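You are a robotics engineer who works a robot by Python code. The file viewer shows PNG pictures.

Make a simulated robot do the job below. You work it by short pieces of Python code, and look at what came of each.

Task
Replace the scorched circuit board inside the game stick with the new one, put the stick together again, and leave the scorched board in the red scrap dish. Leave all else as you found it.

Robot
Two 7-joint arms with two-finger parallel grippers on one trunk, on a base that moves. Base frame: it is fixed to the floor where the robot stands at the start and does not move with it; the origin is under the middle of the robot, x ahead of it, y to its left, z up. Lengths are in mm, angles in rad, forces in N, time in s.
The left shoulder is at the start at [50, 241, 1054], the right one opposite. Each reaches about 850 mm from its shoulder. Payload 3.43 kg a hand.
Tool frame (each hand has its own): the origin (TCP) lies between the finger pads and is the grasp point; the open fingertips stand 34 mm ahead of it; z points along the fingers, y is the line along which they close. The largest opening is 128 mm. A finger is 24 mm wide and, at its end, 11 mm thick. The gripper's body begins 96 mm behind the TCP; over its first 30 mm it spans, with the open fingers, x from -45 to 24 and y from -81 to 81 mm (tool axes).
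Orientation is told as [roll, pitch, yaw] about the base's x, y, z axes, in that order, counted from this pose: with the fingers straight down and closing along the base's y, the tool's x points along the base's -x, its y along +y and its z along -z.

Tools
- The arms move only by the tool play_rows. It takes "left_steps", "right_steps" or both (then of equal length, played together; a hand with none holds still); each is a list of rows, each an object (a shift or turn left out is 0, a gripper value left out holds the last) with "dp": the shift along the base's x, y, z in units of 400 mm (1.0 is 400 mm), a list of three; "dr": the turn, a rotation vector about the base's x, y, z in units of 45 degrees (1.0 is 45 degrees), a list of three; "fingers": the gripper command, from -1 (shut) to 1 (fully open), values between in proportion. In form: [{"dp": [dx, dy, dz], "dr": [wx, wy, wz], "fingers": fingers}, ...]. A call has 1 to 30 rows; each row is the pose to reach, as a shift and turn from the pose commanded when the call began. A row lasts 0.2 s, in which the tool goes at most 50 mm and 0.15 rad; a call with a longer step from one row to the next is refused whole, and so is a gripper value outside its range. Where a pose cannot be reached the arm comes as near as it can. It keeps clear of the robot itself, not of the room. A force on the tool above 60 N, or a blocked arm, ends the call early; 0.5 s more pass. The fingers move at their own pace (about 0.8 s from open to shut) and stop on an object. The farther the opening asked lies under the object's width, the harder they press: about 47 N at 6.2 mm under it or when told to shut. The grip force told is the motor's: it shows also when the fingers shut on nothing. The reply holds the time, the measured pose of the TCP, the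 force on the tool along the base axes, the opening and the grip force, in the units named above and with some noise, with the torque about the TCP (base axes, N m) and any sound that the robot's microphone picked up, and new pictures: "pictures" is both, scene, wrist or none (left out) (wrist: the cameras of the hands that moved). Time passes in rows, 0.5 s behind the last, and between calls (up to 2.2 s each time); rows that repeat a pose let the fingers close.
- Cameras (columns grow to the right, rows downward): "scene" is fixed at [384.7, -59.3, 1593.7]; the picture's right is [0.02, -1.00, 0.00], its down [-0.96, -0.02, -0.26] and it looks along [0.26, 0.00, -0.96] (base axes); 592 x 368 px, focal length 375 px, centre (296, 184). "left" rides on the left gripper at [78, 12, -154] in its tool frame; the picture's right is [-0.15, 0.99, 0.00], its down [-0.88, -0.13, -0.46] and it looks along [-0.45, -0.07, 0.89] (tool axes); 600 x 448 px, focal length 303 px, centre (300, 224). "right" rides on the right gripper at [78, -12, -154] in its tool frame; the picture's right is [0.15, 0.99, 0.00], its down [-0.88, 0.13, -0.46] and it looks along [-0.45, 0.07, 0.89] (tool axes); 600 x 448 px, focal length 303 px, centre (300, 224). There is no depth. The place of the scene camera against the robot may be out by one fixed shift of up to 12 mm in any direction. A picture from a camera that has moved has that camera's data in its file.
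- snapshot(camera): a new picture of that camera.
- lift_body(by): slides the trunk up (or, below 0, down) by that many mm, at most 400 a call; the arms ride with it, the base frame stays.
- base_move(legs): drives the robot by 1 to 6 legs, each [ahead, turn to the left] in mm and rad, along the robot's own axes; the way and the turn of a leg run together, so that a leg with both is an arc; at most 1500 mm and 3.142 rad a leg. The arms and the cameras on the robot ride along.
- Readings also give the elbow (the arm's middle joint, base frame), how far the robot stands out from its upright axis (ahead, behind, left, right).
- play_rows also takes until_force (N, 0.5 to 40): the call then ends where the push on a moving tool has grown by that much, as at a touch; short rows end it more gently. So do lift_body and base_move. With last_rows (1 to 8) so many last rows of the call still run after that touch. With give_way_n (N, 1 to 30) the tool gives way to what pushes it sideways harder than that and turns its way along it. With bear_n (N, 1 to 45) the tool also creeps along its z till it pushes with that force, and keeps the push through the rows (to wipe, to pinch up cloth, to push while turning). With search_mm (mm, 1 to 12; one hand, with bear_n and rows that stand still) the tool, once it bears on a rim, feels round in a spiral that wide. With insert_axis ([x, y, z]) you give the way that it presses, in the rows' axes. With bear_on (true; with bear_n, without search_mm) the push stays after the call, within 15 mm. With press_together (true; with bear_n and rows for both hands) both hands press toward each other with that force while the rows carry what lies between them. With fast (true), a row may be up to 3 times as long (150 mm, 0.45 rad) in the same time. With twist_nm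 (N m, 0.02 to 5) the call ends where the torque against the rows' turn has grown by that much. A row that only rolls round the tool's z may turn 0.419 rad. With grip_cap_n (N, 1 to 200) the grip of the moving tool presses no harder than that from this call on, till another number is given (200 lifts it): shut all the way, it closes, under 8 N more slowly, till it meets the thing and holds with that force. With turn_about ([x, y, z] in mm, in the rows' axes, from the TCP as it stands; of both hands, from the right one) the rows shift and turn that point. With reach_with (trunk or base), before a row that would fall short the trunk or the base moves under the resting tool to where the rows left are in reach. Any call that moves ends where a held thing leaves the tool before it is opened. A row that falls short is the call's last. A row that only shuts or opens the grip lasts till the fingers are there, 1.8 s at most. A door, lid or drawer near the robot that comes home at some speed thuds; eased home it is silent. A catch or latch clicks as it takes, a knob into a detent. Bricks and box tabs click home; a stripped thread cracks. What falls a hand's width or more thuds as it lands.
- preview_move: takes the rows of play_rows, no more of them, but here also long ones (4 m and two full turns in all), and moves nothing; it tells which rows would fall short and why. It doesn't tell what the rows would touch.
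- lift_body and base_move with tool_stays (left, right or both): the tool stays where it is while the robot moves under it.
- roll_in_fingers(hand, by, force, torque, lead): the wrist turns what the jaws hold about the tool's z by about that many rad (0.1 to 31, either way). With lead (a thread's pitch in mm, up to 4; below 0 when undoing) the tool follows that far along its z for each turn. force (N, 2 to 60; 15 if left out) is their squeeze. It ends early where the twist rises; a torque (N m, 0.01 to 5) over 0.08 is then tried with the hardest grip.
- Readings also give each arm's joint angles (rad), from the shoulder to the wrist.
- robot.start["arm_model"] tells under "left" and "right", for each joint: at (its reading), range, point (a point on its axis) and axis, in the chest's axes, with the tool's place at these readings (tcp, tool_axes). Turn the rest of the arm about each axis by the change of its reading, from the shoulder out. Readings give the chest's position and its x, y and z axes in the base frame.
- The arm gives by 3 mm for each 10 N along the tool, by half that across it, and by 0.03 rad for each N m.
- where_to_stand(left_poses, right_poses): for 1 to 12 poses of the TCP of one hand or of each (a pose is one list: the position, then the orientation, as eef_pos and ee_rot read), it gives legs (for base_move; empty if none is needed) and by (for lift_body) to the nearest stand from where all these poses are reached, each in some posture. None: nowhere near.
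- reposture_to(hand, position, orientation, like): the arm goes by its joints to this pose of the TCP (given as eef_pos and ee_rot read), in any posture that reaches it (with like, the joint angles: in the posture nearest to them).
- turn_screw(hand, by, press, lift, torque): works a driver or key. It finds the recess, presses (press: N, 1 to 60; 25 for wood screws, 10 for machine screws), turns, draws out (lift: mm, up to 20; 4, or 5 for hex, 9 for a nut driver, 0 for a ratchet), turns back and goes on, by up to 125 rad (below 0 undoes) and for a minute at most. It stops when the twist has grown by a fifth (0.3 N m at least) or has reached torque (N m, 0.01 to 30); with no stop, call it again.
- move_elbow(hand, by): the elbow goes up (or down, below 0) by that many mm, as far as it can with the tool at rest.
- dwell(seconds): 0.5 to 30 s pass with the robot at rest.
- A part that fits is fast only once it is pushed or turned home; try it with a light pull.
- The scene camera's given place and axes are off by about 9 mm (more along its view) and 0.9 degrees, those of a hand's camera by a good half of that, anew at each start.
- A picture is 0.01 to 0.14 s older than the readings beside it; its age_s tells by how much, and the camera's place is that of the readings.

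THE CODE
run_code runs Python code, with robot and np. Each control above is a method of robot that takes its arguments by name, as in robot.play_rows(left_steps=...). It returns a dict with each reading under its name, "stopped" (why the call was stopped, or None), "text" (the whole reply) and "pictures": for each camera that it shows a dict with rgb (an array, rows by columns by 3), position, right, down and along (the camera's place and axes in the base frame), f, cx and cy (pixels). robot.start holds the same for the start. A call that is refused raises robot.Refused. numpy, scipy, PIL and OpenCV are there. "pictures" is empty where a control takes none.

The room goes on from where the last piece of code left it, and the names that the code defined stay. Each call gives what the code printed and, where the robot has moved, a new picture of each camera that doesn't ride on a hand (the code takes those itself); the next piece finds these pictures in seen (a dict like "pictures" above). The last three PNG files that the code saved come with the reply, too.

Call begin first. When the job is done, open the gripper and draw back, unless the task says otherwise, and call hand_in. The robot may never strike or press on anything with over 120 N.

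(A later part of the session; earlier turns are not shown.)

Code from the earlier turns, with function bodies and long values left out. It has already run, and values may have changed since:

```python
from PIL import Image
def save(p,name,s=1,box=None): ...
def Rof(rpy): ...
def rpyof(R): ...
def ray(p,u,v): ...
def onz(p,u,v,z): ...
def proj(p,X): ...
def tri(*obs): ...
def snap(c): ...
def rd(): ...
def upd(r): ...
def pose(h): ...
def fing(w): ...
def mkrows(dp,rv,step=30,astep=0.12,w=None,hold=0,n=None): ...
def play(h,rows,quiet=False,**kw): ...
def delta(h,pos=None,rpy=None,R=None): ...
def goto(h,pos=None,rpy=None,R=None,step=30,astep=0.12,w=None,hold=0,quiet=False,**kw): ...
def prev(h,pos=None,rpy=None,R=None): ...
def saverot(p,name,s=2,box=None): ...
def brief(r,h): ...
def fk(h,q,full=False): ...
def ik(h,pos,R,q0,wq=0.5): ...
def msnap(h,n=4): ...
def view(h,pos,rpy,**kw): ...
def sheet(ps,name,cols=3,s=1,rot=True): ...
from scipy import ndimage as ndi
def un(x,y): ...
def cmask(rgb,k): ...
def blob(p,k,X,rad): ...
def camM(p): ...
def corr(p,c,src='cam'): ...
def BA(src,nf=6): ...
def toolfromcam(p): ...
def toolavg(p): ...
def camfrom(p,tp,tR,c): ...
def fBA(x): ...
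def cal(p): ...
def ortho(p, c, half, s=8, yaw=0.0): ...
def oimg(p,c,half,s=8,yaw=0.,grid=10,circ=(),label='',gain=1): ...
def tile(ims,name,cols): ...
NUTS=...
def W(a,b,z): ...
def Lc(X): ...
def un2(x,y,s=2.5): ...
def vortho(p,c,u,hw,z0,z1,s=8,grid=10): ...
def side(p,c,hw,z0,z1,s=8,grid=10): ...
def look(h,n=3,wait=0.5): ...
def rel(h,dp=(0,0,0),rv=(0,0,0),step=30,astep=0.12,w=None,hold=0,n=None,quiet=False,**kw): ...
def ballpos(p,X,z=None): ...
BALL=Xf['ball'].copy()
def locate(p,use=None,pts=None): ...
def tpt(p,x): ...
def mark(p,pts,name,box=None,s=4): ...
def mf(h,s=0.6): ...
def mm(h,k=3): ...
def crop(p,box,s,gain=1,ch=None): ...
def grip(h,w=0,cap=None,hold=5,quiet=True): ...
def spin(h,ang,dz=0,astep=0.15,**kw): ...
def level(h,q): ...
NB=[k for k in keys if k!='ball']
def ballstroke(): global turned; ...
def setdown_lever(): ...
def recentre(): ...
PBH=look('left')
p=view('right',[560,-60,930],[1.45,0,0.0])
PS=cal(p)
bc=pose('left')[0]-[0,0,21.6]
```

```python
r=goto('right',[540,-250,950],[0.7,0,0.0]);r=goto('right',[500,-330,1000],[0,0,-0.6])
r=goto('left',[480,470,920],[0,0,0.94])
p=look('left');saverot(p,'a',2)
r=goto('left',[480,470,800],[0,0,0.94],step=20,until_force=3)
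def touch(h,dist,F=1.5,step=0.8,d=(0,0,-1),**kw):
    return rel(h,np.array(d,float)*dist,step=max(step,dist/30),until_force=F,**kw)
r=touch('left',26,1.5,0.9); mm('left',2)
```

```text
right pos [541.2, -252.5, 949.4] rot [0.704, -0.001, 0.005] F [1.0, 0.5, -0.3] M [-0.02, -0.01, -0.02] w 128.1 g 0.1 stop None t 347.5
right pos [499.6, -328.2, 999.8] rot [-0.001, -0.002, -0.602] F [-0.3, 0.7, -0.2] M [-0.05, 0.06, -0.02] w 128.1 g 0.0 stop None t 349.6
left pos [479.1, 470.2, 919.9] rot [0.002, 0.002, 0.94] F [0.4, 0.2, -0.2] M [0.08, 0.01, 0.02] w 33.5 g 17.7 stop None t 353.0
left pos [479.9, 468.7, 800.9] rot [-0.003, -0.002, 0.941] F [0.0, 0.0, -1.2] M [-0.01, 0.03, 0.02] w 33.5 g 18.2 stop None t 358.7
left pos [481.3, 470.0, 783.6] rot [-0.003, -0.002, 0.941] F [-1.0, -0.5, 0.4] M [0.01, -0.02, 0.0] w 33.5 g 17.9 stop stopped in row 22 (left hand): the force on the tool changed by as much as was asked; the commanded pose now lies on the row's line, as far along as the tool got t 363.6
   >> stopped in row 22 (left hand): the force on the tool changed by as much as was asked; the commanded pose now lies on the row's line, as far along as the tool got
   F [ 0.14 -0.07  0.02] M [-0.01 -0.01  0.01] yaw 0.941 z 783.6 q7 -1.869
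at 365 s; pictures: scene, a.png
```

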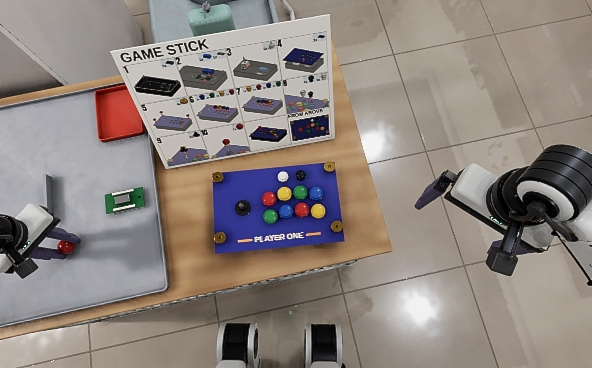

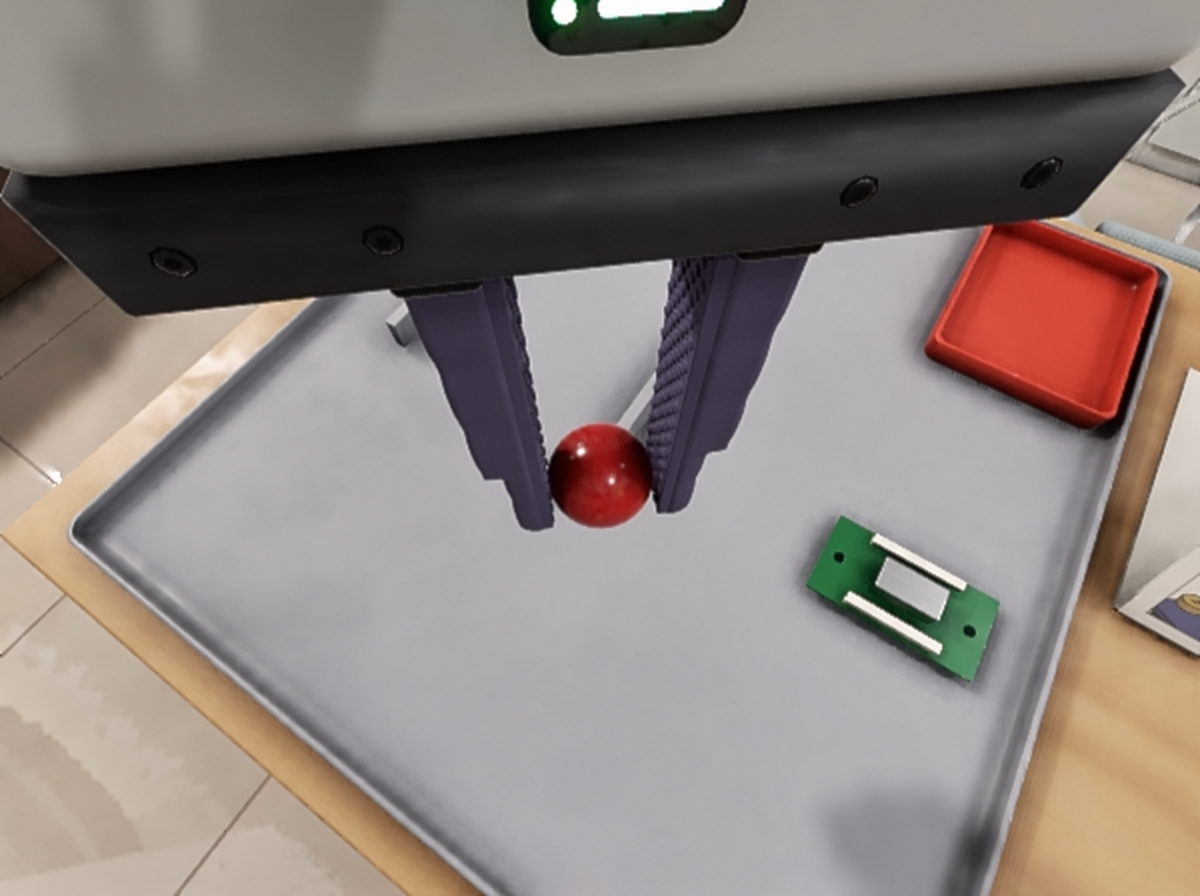

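```python
def settle(h,F=1.0,step=0.4,nmax=8):
    for i in range(nmax):
        r=upd(robot.dwell(seconds=0.8)); f=r[h+'_mean force'][2]
        if f>F: break
        rel(h,[0,0,-step],n=1,quiet=True)
    print('settle steps',i,'F',r[h+'_mean force'],'pos',r[h+'_eef_pos']); return f
f=settle('left')
PBT=look('left');print(PBT['T'],rpyof(PBT['TR']))
```

```text
settle steps 2 F [-0.17, 0.59, 2.23] pos [481.3, 470.0, 783.6]
[481.15 470.09 783.54] [-0.   -0.    0.94]
at 368 s; pictures: scene
```

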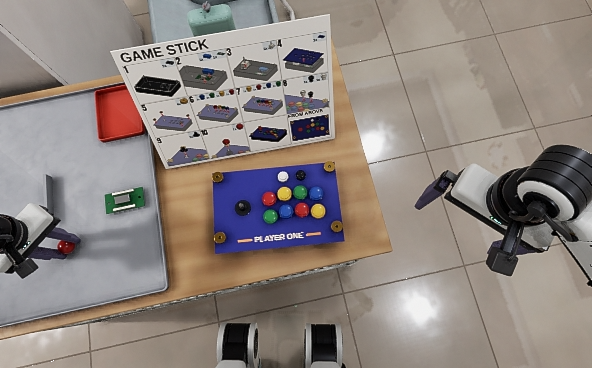

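```python
def release(h,w0,w1,up=0.3):
    rel(h,[0,0,up],n=1,quiet=True)
    rows=[{'fingers':fing(w)} for w in np.linspace(w0+3.5,w1,5)]+[{'fingers':fing(w1)}]*2
    return play(h,rows)
release('left',33.5,52)
p1=look('left')
r=rel('left',[0,0,60],step=15)
p2=look('left',wait=1.5)
BALLT=np.r_[PBT['T'][:2],PBT['T'][2]-21.6]
print(ballpos(PBT,BALLT),ballpos(p1,BALLT),ballpos(p2,BALLT))
tile([crop(PBT,(230,150,370,270),4),crop(p1,(230,150,370,270),4),crop(p2,(230,120,370,240),4)],'a',3)
r=goto('left',[480,470,900],[0,0,0.94])
r=goto('left',[BALL[0],BALL[1],900],[0,0,0.94],w=40)
p=look('left');q=locate(p,use=NB)
tile([oimg(q,[BALL[0],BALL[1],z],24,10,grid=0,circ=(rr,),gain=1.8,label=str(z)) for z,rr in ((798,17.5),(818.5,7.5),(831,2.5))],'b',3)
```

```text
left pos [479.7, 470.9, 783.6] rot [-0.001, -0.002, 0.941] F [0.0, -0.4, 0.9] M [-0.01, -0.01, 0.01] w 52.3 g 0.1 stop None t 370.8
left pos [480.1, 469.2, 844.0] rot [-0.001, -0.002, 0.941] F [-0.4, -0.2, 0.3] M [-0.04, 0.04, 0.0] w 52.3 g 0.0 stop None t 372.5
(array([480.79, 469.47, 761.94]), np.float64(748.9741423337919)) (array([479.68, 469.93, 761.94]), np.float64(901.629368423326)) (array([479.95, 470.19, 761.94]), np.float64(935.7648401924636))
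left pos [480.9, 469.4, 899.8] rot [-0.001, -0.002, 0.941] F [0.3, -0.2, 0.5] M [-0.01, 0.02, 0.01] w 52.3 g 0.0 stop None t 375.0
left pos [563.8, 70.7, 898.8] rot [-0.001, 0.006, 0.944] F [0.4, 0.3, 0.6] M [-0.04, -0.03, 0.05] w 39.2 g 0.0 stop None t 378.2
locate ['b1', 'wh', 'y1', 'g1', 'g2', 'r1', 'r2'] corr [ 0.49  0.35  0.03  0.16  0.13 -2.46] rms 0.17699362832451843 T [563.85  69.69 898.85]
at 379 s; pictures: scene, a.png, b.png
```

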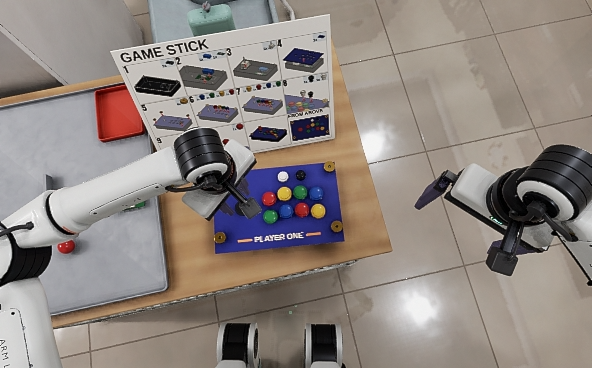

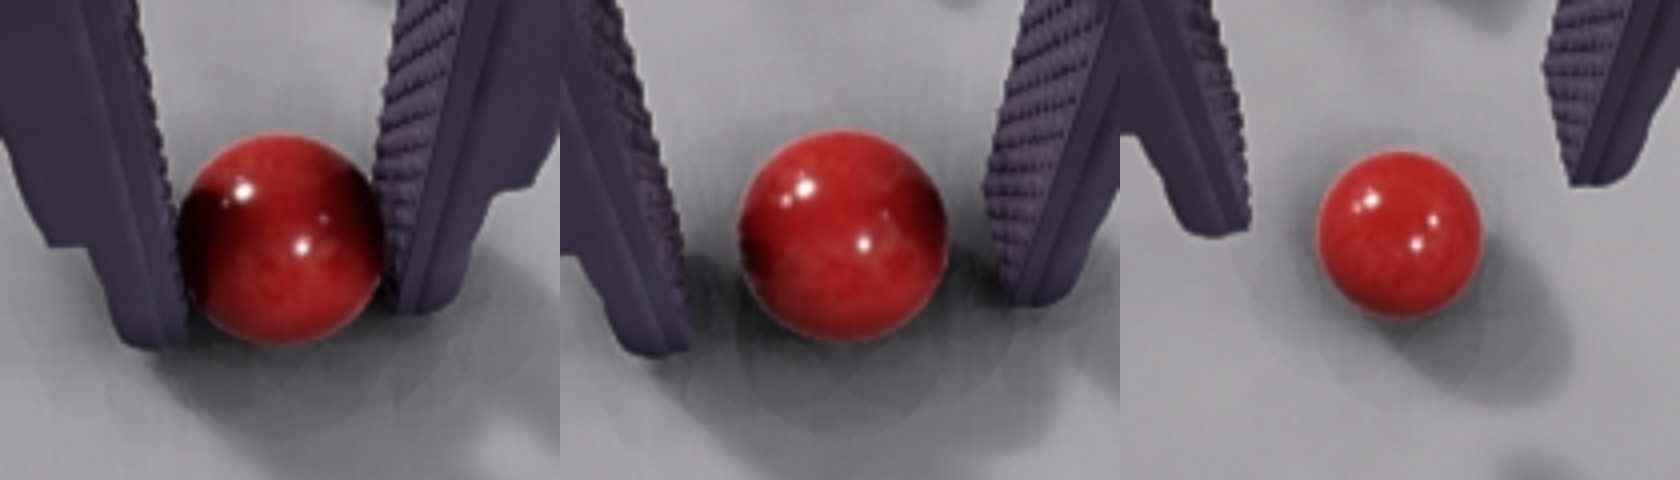

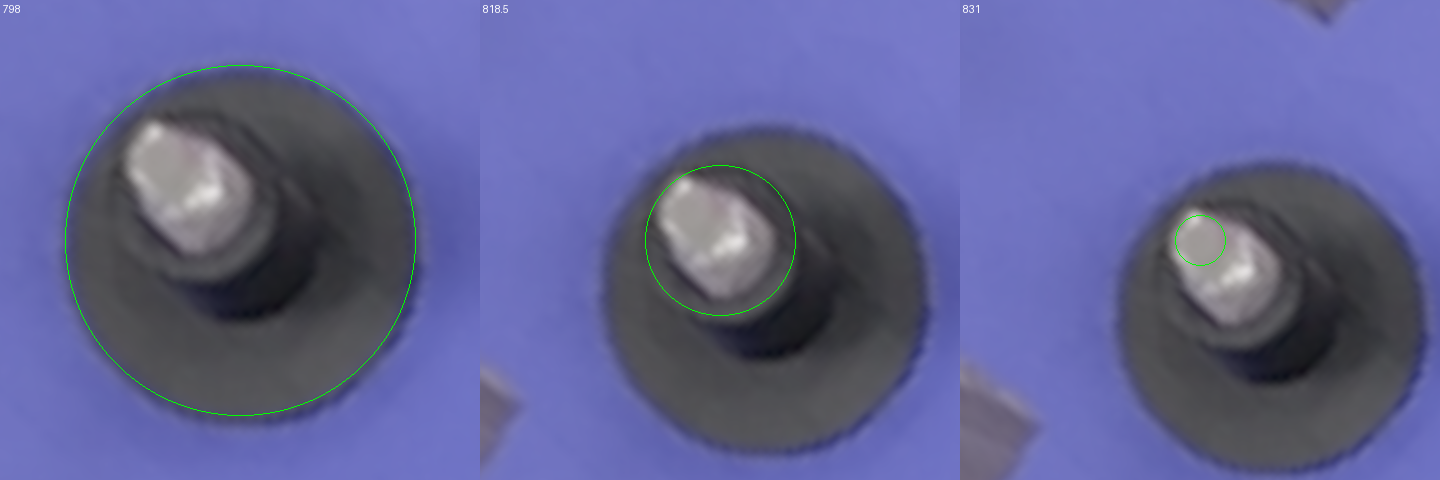

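```python
def servo(h,target,use=None,tol=0.4,nmax=3,lev=True,pts=None):
    target=np.asarray(target,float)
    for i in range(nmax+1):
        p=look(h);q=locate(p,use=use or NB,pts=pts)
        d=target-q['T'];lv=level(h,q)
        if (np.linalg.norm(d[:2])<tol and abs(d[2])<1.0) or i==nmax: break
        rel(h,d,rv=lv if lev and np.linalg.norm(lv)>0.004 else (0,0,0),step=10,quiet=True)
    print('servo err',d,'tilt',lv*1000);return q
q=servo('left',[BALL[0],BALL[1],875])
r=rel('left',[0,0,836.5-q['T'][2]],step=8,until_force=3)
q=servo('left',[BALL[0]-0.2,BALL[1]-0.2,836.5],tol=0.5,nmax=1)
r=grip('left',0,10,quiet=False);mm('left',2)
PSL=look('left');saverot(PSL,'a',5,(200,130,400,280))
```

```text
locate ['b1', 'wh', 'y1', 'g1', 'g2', 'r1', 'r2'] corr [ 0.46  0.24 -0.03  0.16  0.15 -2.3 ] rms 0.16170742865109927 T [563.76  69.67 898.73]
locate ['b1', 'wh', 'y1', 'g1', 'g2', 'r1', 'r2'] corr [ 0.05  0.62 -0.47  0.25  0.09 -0.14] rms 0.18105383686182377 T [563.91  67.49 874.58]
servo err [0.27 0.02 0.42] tilt [-2.51  0.42  0.  ]
left pos [564.0, 67.7, 836.7] rot [0.003, -0.003, 0.943] F [-1.0, 0.0, -0.9] M [-0.06, 0.03, 0.01] w 39.2 g 0.0 stop None t 382.5
locate ['b1', 'wh', 'y1', 'g1', 'g2', 'r1'] corr [ 0.28 -0.52 -1.08  0.42  0.18 -2.28] rms 0.2571887609746153 T [563.67  67.06 836.11]
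servo err [0.31 0.25 0.39] tilt [-2.73  0.16  0.  ]
left pos [564.2, 67.5, 837.2] rot [0.001, -0.003, 0.943] F [0.2, -0.5, 0.8] M [-0.04, 0.01, -0.02] w 15.5 g 10.6 stop None t 386.5
   F [ 0.4  -0.12  0.06] M [-0.01 -0.01  0.01] yaw 0.943 z 837.2 q7 -0.993
at 388 s; pictures: scene, a.png
```

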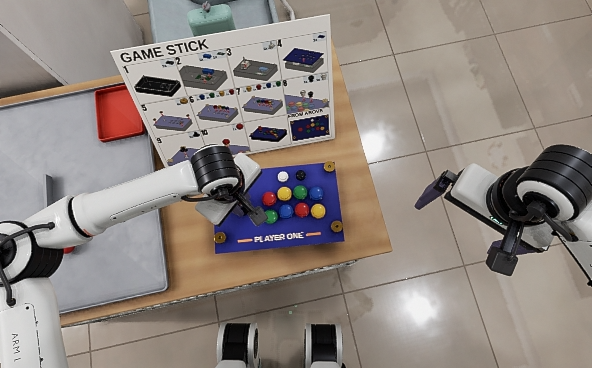

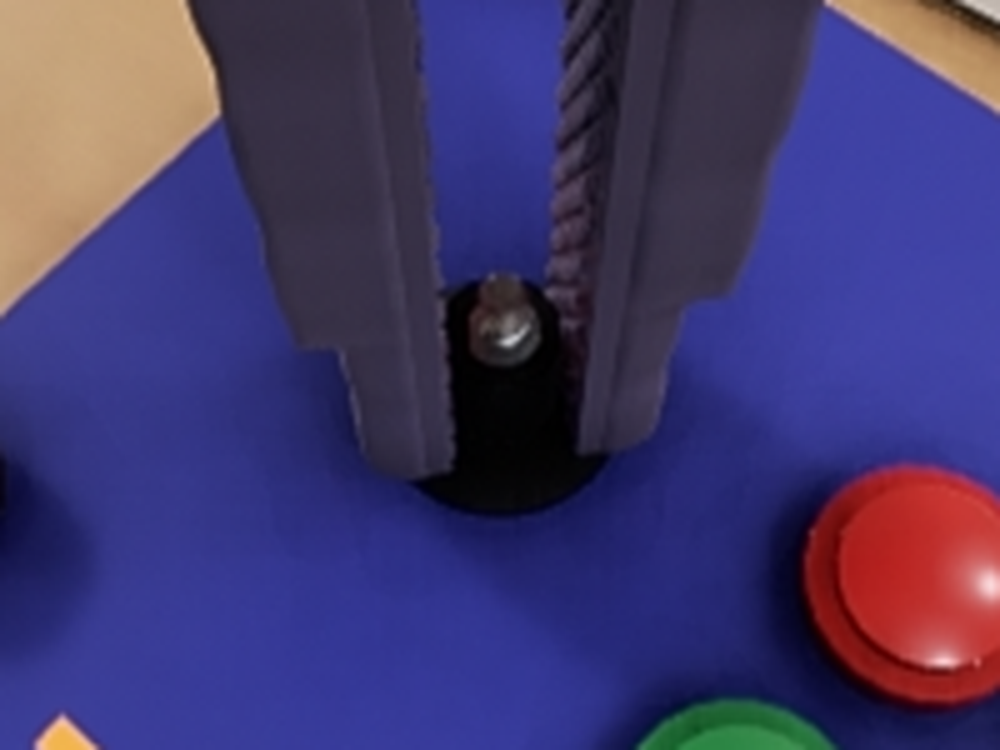

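```python
r=rel('left',[0,0,5],step=1,until_force=2);f,m=mm('left',2)
if f[2]>-0.9 and not r['stopped']:
    r=rel('left',[0,0,38],step=2,until_force=2);mm('left',1)
    PSH=look('left');saverot(PSH,'a',5,(200,110,400,280))
```

```text
left pos [564.5, 64.9, 842.3] rot [0.001, -0.003, 0.943] F [-0.5, -1.3, -0.8] M [-0.01, -0.01, 0.01] w 15.5 g 10.8 stop None t 389.4
   F [ 0.05  0.14 -0.08] M [0.01 0.02 0.  ] yaw 0.943 z 842.2 q7 -0.993
left pos [564.5, 66.5, 880.4] rot [0.001, -0.001, 0.943] F [-0.3, 0.5, 0.5] M [0.01, -0.04, 0.02] w 15.5 g 11.2 stop None t 394.5
   F [0.32 0.07 0.09] M [-0.01 -0.02  0.03] yaw 0.943 z 880.3 q7 -1.0
at 396 s; pictures: scene, a.png
```

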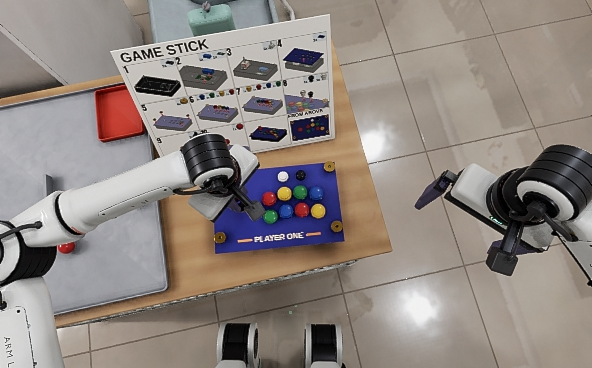

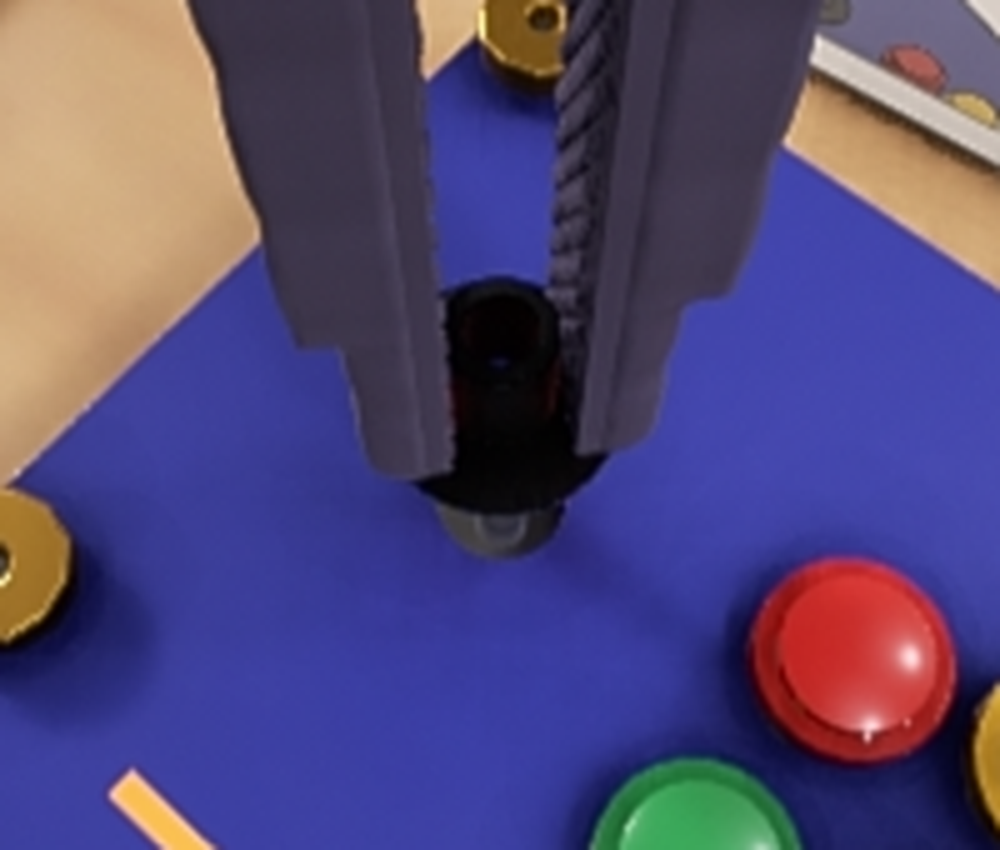

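```python
def place(h,xy,zc,w0,w1,yaw,ztravel=900):
    p,_=pose(h)
    goto(h,[p[0],p[1],ztravel],quiet=True,step=20)
    goto(h,[xy[0],xy[1],ztravel],[0,0,yaw],quiet=True,hold=1)
    goto(h,[xy[0],xy[1],zc+8],[0,0,yaw],quiet=True,step=20,until_force=4)
    r=touch(h,12,1.5,0.8,quiet=True); print(r['stopped'])
    settle(h)
    pt=look(h); print('placed at',pt['T'])
    release(h,w0,w1)
    rel(h,[0,0,50],step=15,quiet=True)
    p2=look(h)
    goto(h,[xy[0],xy[1],ztravel],quiet=True)
    return pt,p2
PST,PST2=place('left',(425,410),785.5,15.5,36,0.94)
tile([crop(PST,(230,150,370,270),4,1.5),crop(PST2,(230,120,370,240),4,1.5)],'a',2)
r=goto('left',[*NUTS['FL'],900],[0,0,0.94],w=40)
q=servo('left',[*NUTS['FL'],865])
saverot(q,'b',2.5)
```

```text
stopped in row 11 (left hand): the force on the tool changed by as much as was asked; the commanded pose now lies on the row's line, as far along as the tool got
settle steps 3 F [-0.19, 0.01, 2.67] pos [426.9, 411.0, 787.6]
placed at [425.94 410.16 786.2 ]
left pos [426.9, 411.0, 787.3] rot [0.004, 0.0, 0.938] F [1.0, -1.9, -0.2] M [-0.02, 0.01, 0.0] w 36.4 g 0.0 stop None t 413.4
left pos [495.9, 110.9, 898.7] rot [0.005, -0.002, 0.937] F [1.1, 0.6, 0.4] M [-0.01, 0.0, -0.02] w 40.4 g 0.1 stop None t 418.7
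locate ['b1', 'y1', 'y2', 'g1', 'r1', 'r2'] corr [ 0.42  0.03 -1.39  0.66  0.01 -0.76] rms 0.3843285862903075 T [496.25 111.21 897.27]
locate ['b1', 'y1', 'g1', 'r2'] corr [ 0.25 -0.18 -0.98  0.29 -0.03 -1.62] rms 0.19960931616984287 T [496.02 110.93 865.33]
servo err [-0.02 -0.03 -0.33] tilt [-1.15 -0.8  -0.  ]
at 421 s; pictures: scene, a.png, b.png
```

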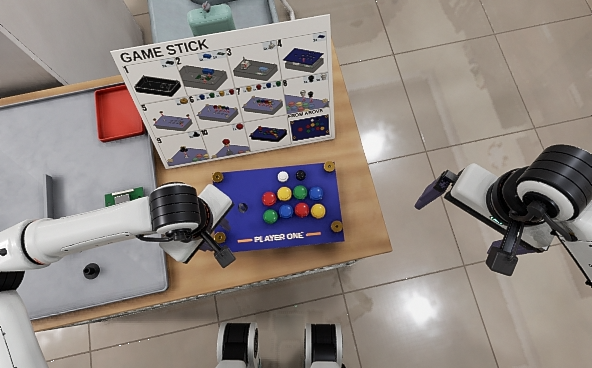

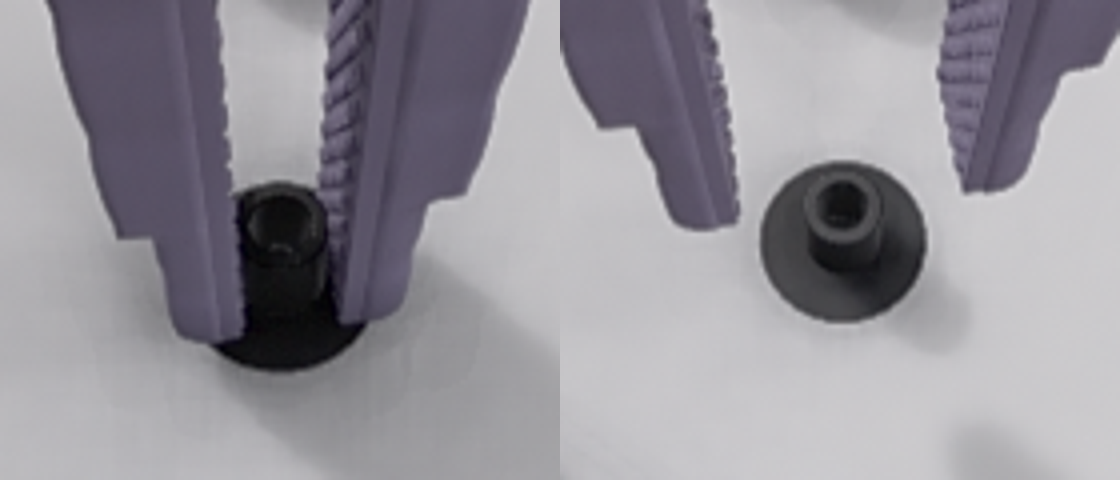

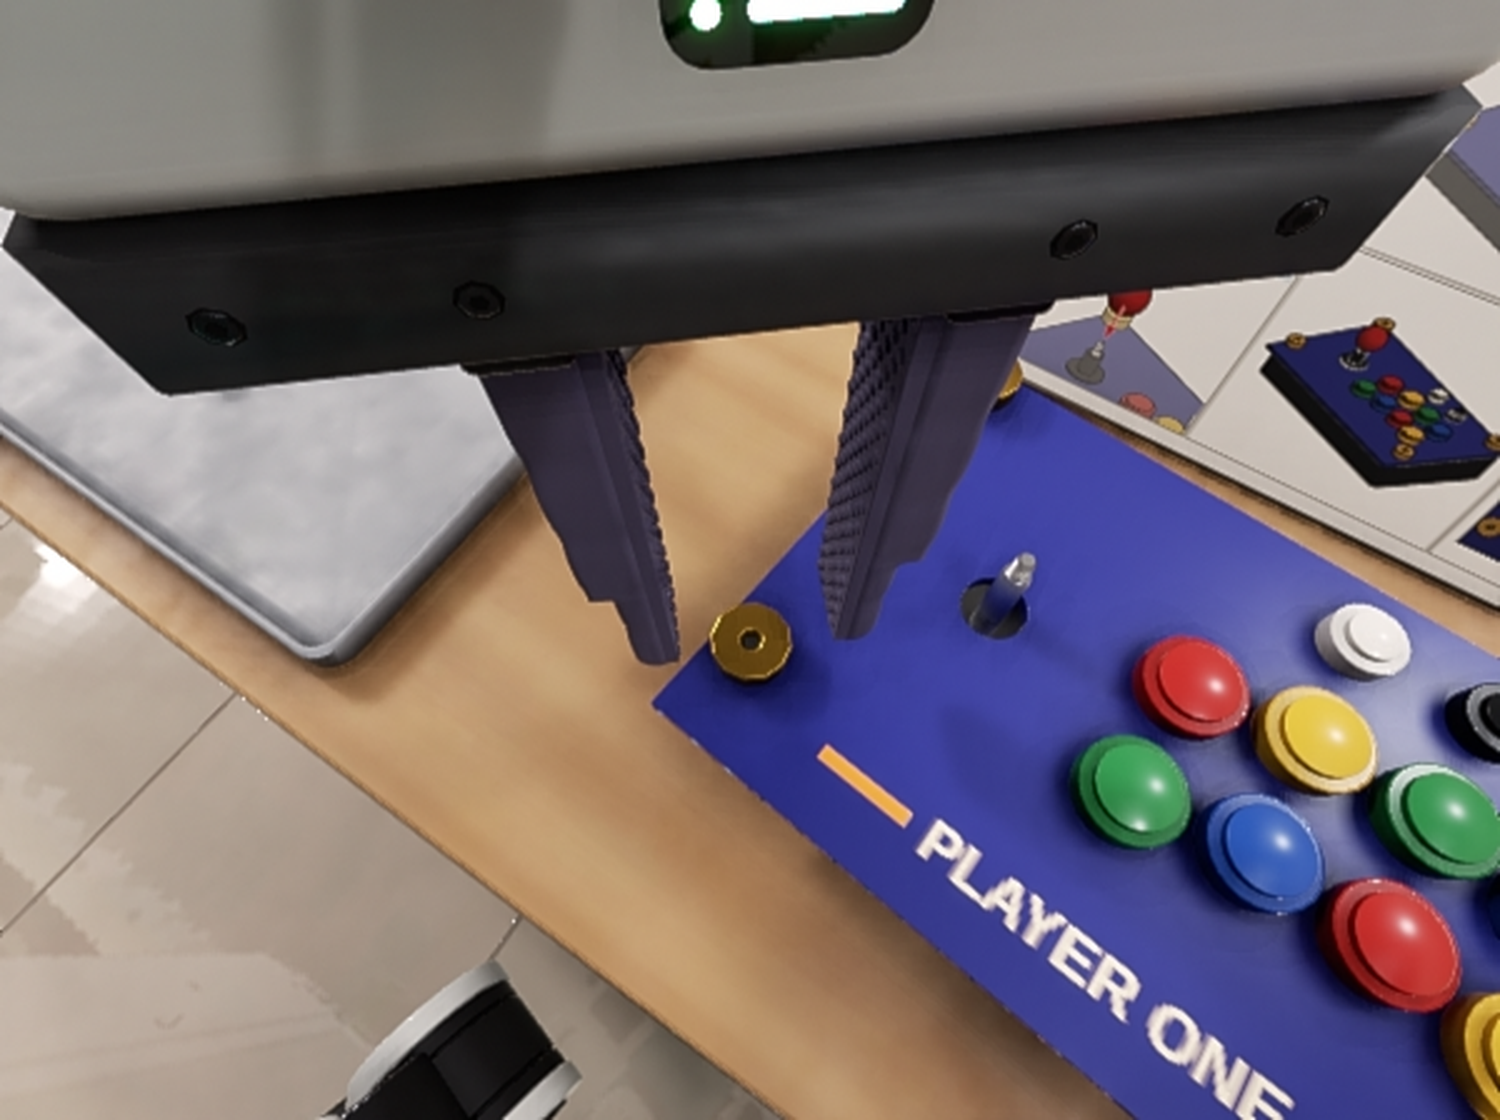

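```python
def nutfind(p,X,rng=3.0):
    # centre of the nut's top face at height X[2], by radial edges of hole and rim
    s=8;half=20;O=ortho(p,X,half,s)
    g=np.log(O[...,0]+O[...,1]+20); y=(O[...,0]-O[...,2])/(O[...,0]+O[...,2]+15)
    g=ndi.gaussian_filter(g,2);y=ndi.gaussian_filter(y,2)
    th=np.linspace(0,2*np.pi,48,endpoint=False)
    def ring(im,a,b,r): return ndi.map_coordinates(im,[(half-a-r*np.cos(th))*s-.5,(half-b-r*np.sin(th))*s-.5],order=1)
    def sc(a,b):
        return np.mean(np.minimum(np.abs(ring(g,a,b,3.9)-ring(g,a,b,2.4)),.6))+np.mean(np.minimum(ring(y,a,b,3.9)-ring(y,a,b,2.0),.3))+np.mean(np.minimum(np.abs(ring(g,a,b,11.4)-ring(g,a,b,13.2)),.4))+np.mean(np.minimum(np.abs(ring(y,a,b,11.4)-ring(y,a,b,13.2)),.4))
    G=np.arange(-rng,rng+.01,.25);S=np.array([[sc(a,b) for b in G] for a in G]);S=ndi.gaussian_filter(S,1)
    i,j=np.unravel_index(S.argmax(),S.shape)
    return np.array([X[0]+G[i],X[1]+G[j],X[2]])
ZN=809.2
r=rel('left',[0,0,833-q['T'][2]],step=8,until_force=3)
p=look('left');q=locate(p,use=NB)
n=nutfind(q,np.r_[q['T'][:2],ZN]);print(n,n-q['T'])
im1=oimg(q,np.r_[q['T'][:2],ZN],22,10,grid=0,circ=(3,12.5),gain=1.3)
r=grip('left',0,25,quiet=False);mm('left',2)
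PN0=look('left');q=locate(PN0,use=NB)
tile([im1,oimg(q,np.r_[q['T'][:2],ZN],22,10,grid=0,circ=(3,12.5),gain=1.3)],'a',2)
for i in range(8):
    r=rel('left',rv=[0,0,0.02],n=1,quiet=True); f,m=mm('left',2)
    if abs(m[2])>0.5: break
p=look('left');q=locate(p,use=NB)
```

```text
left pos [496.6, 111.4, 834.6] rot [0.003, 0.0, 0.937] F [0.2, -0.1, -0.6] M [0.01, -0.02, 0.01] w 40.4 g 0.0 stop None t 422.5
locate ['b1', 'wh', 'y1', 'g1'] corr [ 0.22 -0.23 -0.9   0.1  -0.05 -4.47] rms 0.3326967428598984 T [496.17 111.07 833.64]
[496.17 110.57 809.2 ] [  0.    -0.5  -24.44]
left pos [496.8, 111.5, 834.8] rot [0.003, 0.0, 0.935] F [0.1, -0.1, -0.5] M [0.02, -0.05, -0.01] w 23.4 g 22.8 stop None t 425.3
   F [ 0.18  0.11 -0.02] M [ 0.01 -0.09 -0.02] yaw 0.935 z 834.8 q7 -0.857
locate ['b1', 'wh', 'y1', 'g1'] corr [ 0.21 -0.28 -0.81  0.12 -0.01 -3.58] rms 0.1788569459909061 T [496.4  111.2  833.76]
   F [ 0.   -0.13 -0.18] M [ 0.    0.01 -0.04] yaw 0.956 z 834.8 q7 -0.836
   F [ 0.27 -0.15 -0.15] M [-0.01  0.01 -0.04] yaw 0.979 z 834.8 q7 -0.815
   F [-0.17  0.34  2.45] M [ 0.    0.02 -0.03] yaw 0.997 z 834.8 q7 -0.796
   F [0.22 0.26 2.36] M [ 0.01  0.01 -0.04] yaw 1.017 z 834.8 q7 -0.775
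   F [ 0.14 -0.33  0.03] M [ 0.02 -0.01 -0.04] yaw 1.035 z 834.8 q7 -0.757
   F [ 0.14 -0.04 -0.12] M [-0.01 -0.01 -0.06] yaw 1.064 z 834.8 q7 -0.73
   F [-0.27  0.33  2.62] M [ 0.    0.04 -0.04] yaw 1.08 z 834.8 q7 -0.712
   F [0.18 0.27 2.73] M [ 0.03  0.01 -0.04] yaw 1.097 z 834.8 q7 -0.696
locate ['b1', 'y1', 'g1', 'r1'] corr [-0.55 -0.95 -0.31  0.09 -0.03 -2.45] rms 0.3336246723277272 T [496.44 111.1  833.82]
at 439 s; pictures: scene, a.png
```

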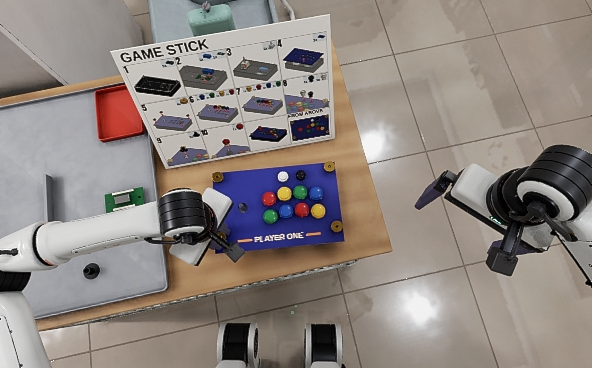

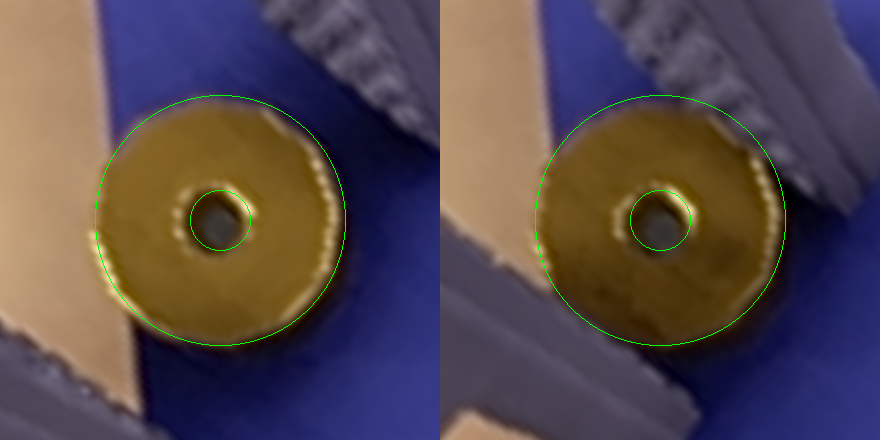

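```python
r=upd(robot.roll_in_fingers(hand='left',by=-12,force=15,lead=-1.0));brief(r,'left');print(r['left_joint angles'])
p=look('left');q=locate(p,use=NB);saverot(p,'a',2.5)
```

```text
left pos [496.9, 112.0, 836.4] rot [0.002, -0.008, -2.595] F [-0.4, -0.8, 0.6] M [-0.01, -0.03, 0.02] w 38.0 g 0.1 stop None t 486.5
   >> fingers rolled: -12.008
   >> strokes: 5
[1.405, 0.576, -1.302, 1.944, -1.632, 1.782, 1.89]
locate ['b2', 'g1'] corr [-1.83 -0.32  0.03 -0.07  0.    6.08] rms 0.1061942581059259 T [493.87 111.7  835.97]
at 487 s; pictures: scene, a.png
```

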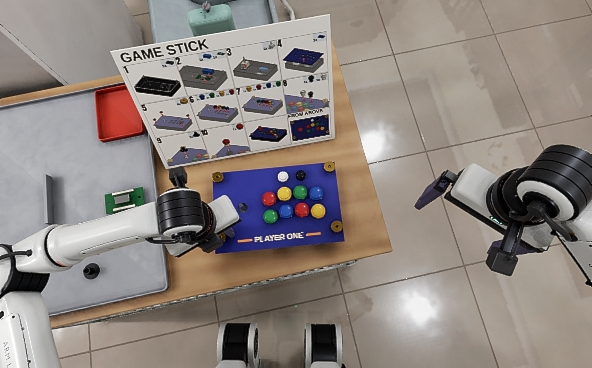

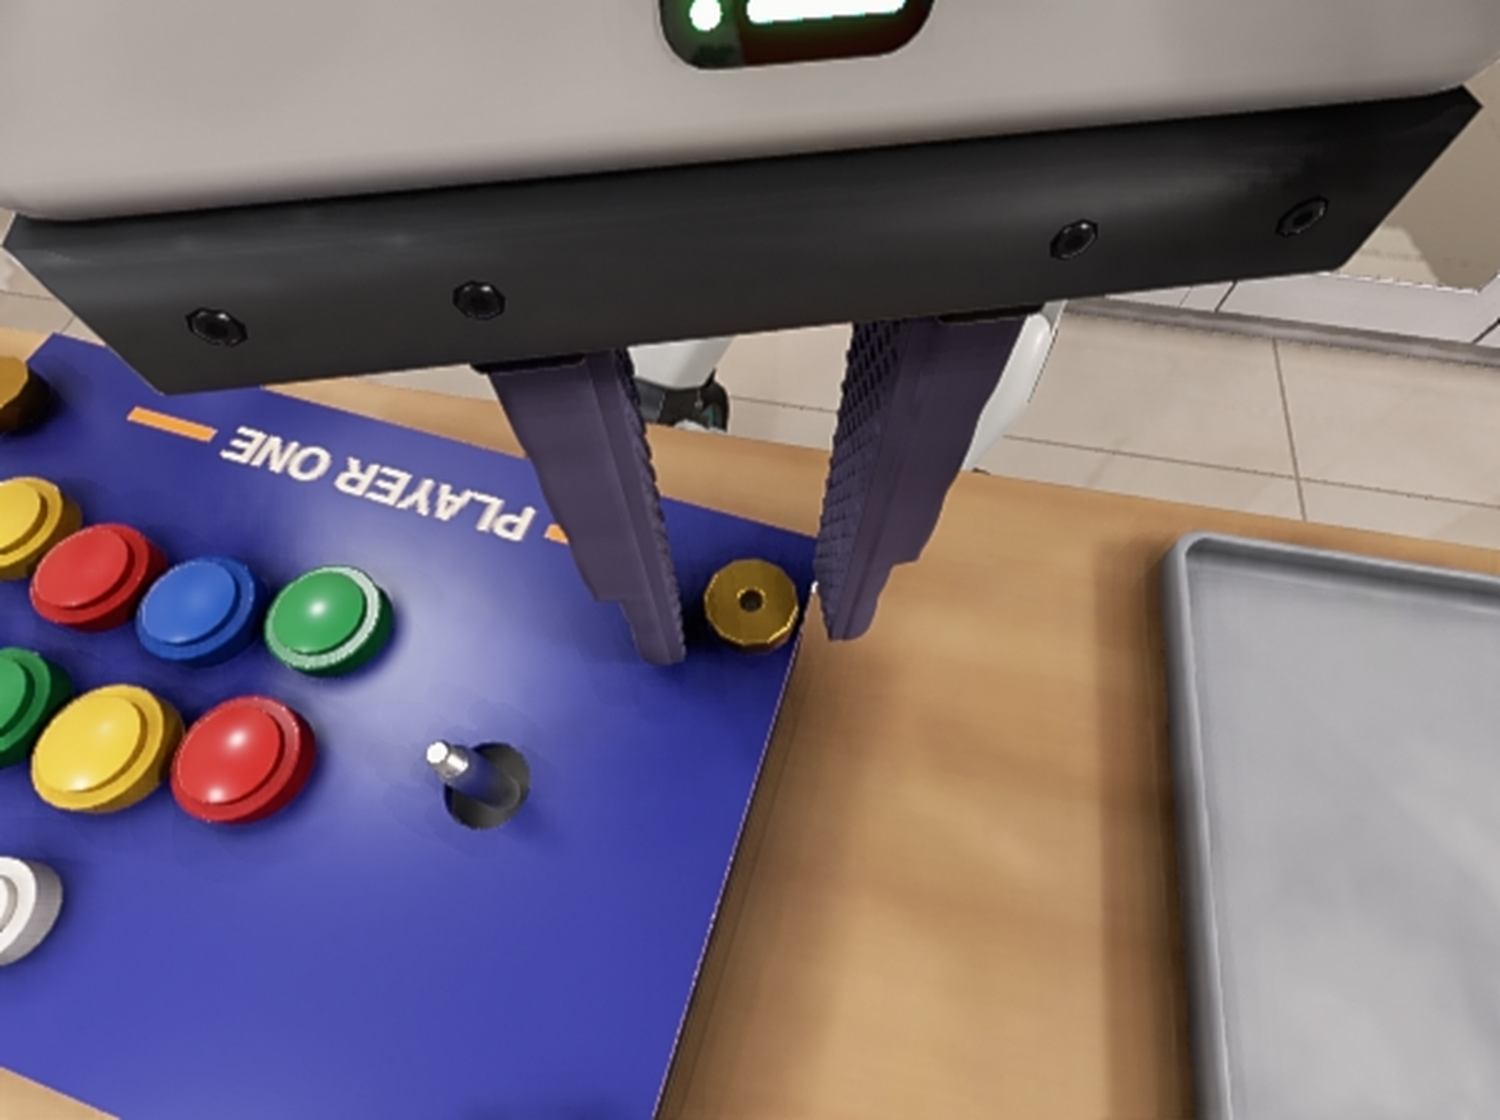

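```python
r=upd(robot.roll_in_fingers(hand='left',by=-31,force=15,lead=-1.0));brief(r,'left');print(r['left_joint angles'])
p=look('left');saverot(p,'a',2.5)
```

```text
left pos [495.9, 111.2, 843.4] rot [0.012, -0.014, -1.887] F [-0.3, 1.0, -0.7] M [0.03, 0.0, 0.0] w 23.6 g 13.9 stop it has come off its thread and is still held t 542.5
   >> fingers rolled: -13.265
   >> strokes: 5
[1.433, 0.59, -1.309, 1.958, -1.613, 1.766, 2.606]
at 543 s; pictures: scene, a.png
```

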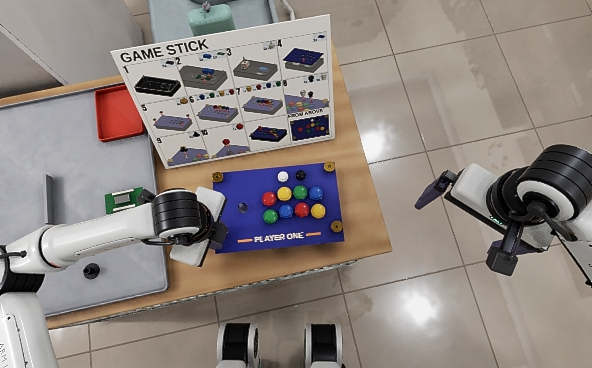

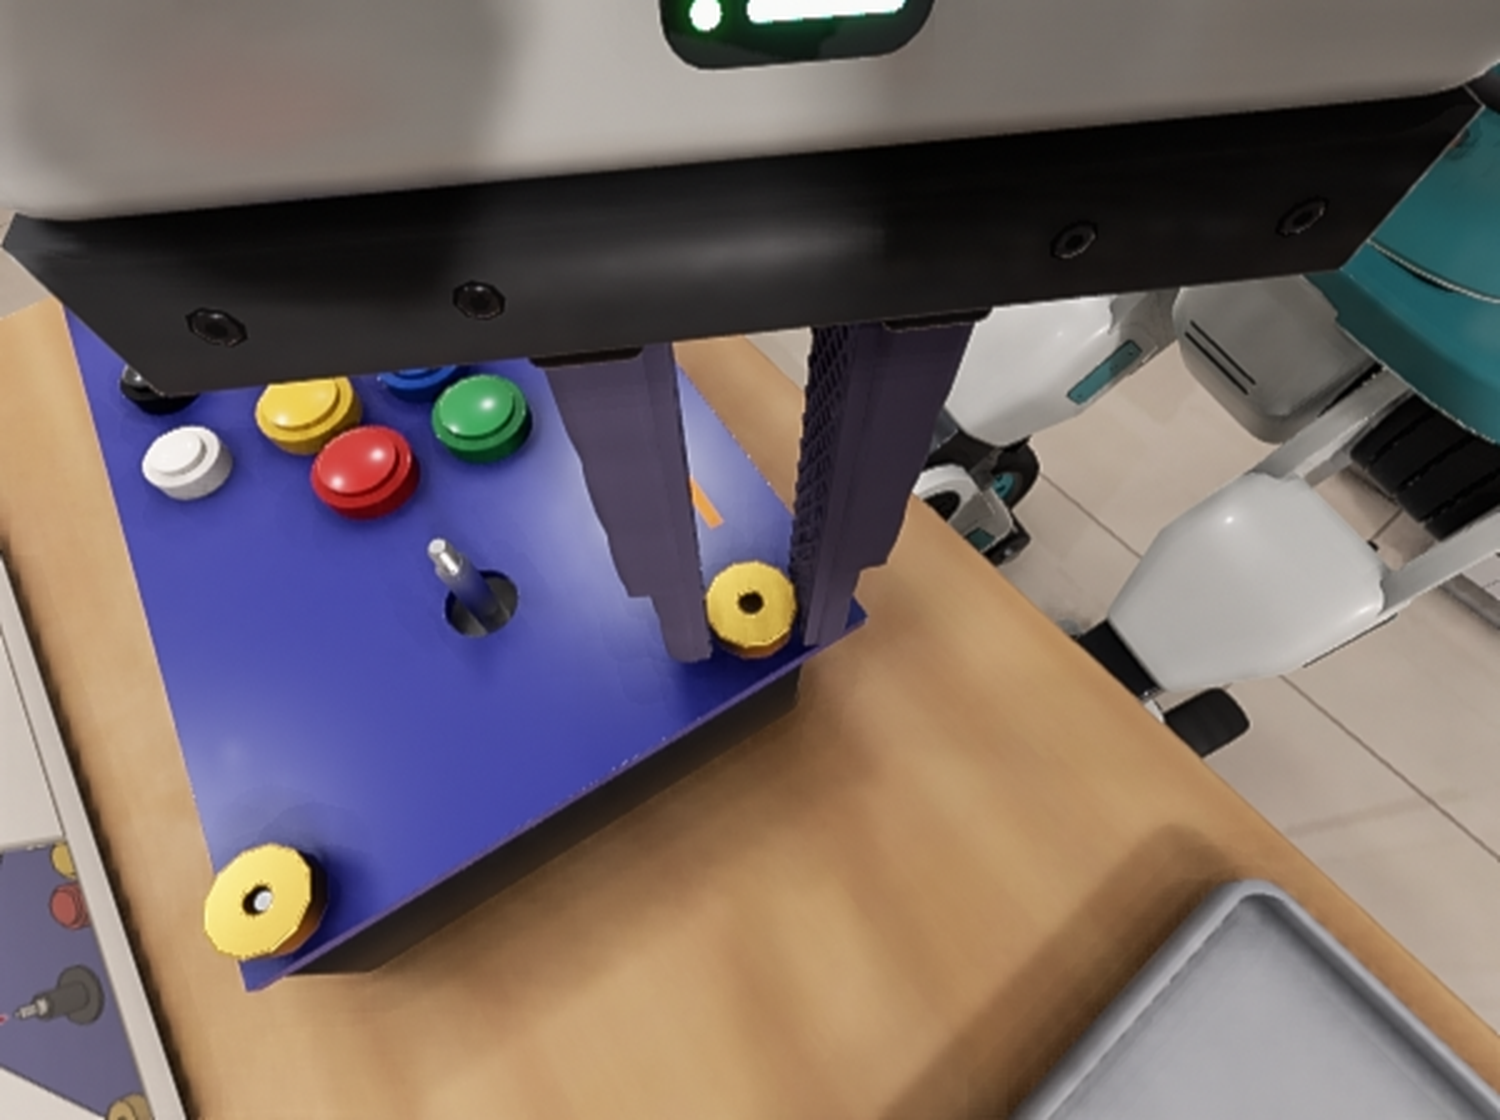

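```python
def unspin(h,q7):
    sgn=1 if h=='left' else -1
    a=(q7-rd()[h+'_joint angles'][6])*sgn
    spin(h,a,astep=0.3)
def liftoff(h):
    r=rel(h,[0,0,10],step=1.5,until_force=3)
    assert not r['stopped']
    rel(h,[0,0,45],step=15,quiet=True)
liftoff('left');unspin('left',-0.9)
NT={}
NT['FL']=place('left',(450,320),783,24,42,0.94)
tile([crop(NT['FL'][0],(230,150,370,270),4,1.2),crop(NT['FL'][1],(230,120,370,240),4,1.2)],'a',2)
r=goto('left',[*NUTS['RL'],900],[0,0,0.94],w=40)
q=servo('left',[*NUTS['RL'],865])
n=nutfind(q,np.r_[NUTS['RL'],ZN-.5]);print(n)
saverot(q,'b',2.5)
```

```text
left pos [497.3, 112.5, 854.0] rot [0.012, -0.014, -1.887] F [0.2, -0.3, 0.2] M [0.01, 0.0, 0.02] w 23.3 g 22.3 stop None t 544.7
stopped in row 9 (left hand): the force on the tool changed by as much as was asked; the commanded pose now lies on the row's line, as far along as the tool got
settle steps 2 F [-0.03, 0.02, 2.56] pos [450.2, 321.4, 784.9]
placed at [449.72 321.08 784.33]
left pos [451.7, 321.1, 782.9] rot [-0.002, -0.004, 0.937] F [-0.4, -0.3, -0.9] M [0.03, 0.01, -0.02] w 42.4 g 0.1 stop None t 564.1
left pos [631.0, 127.5, 900.7] rot [0.005, -0.002, 0.94] F [0.4, 0.4, -0.9] M [-0.03, 0.01, -0.02] w 39.4 g 0.1 stop None t 569.2
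locate ['wh'] corr [-0.65  0.12 -0.01  0.    0.01 -0.09] rms 0.0023768678301365753 T [630.22 127.71 900.2 ]
locate ['wh'] corr [-0.51  0.61 -0.02  0.01  0.   -0.07] rms 0.001915693295273968 T [630.57 125.09 866.23]
locate ['wh'] corr [-0.47  0.9  -0.02  0.01  0.   -0.06] rms 0.001891360862416036 T [630.67 125.74 864.56]
servo err [ 0.03 -0.24  0.44] tilt [4.48 0.13 0.  ]
[630.95 125.75 808.7 ]
at 572 s; pictures: scene, a.png, b.png
```

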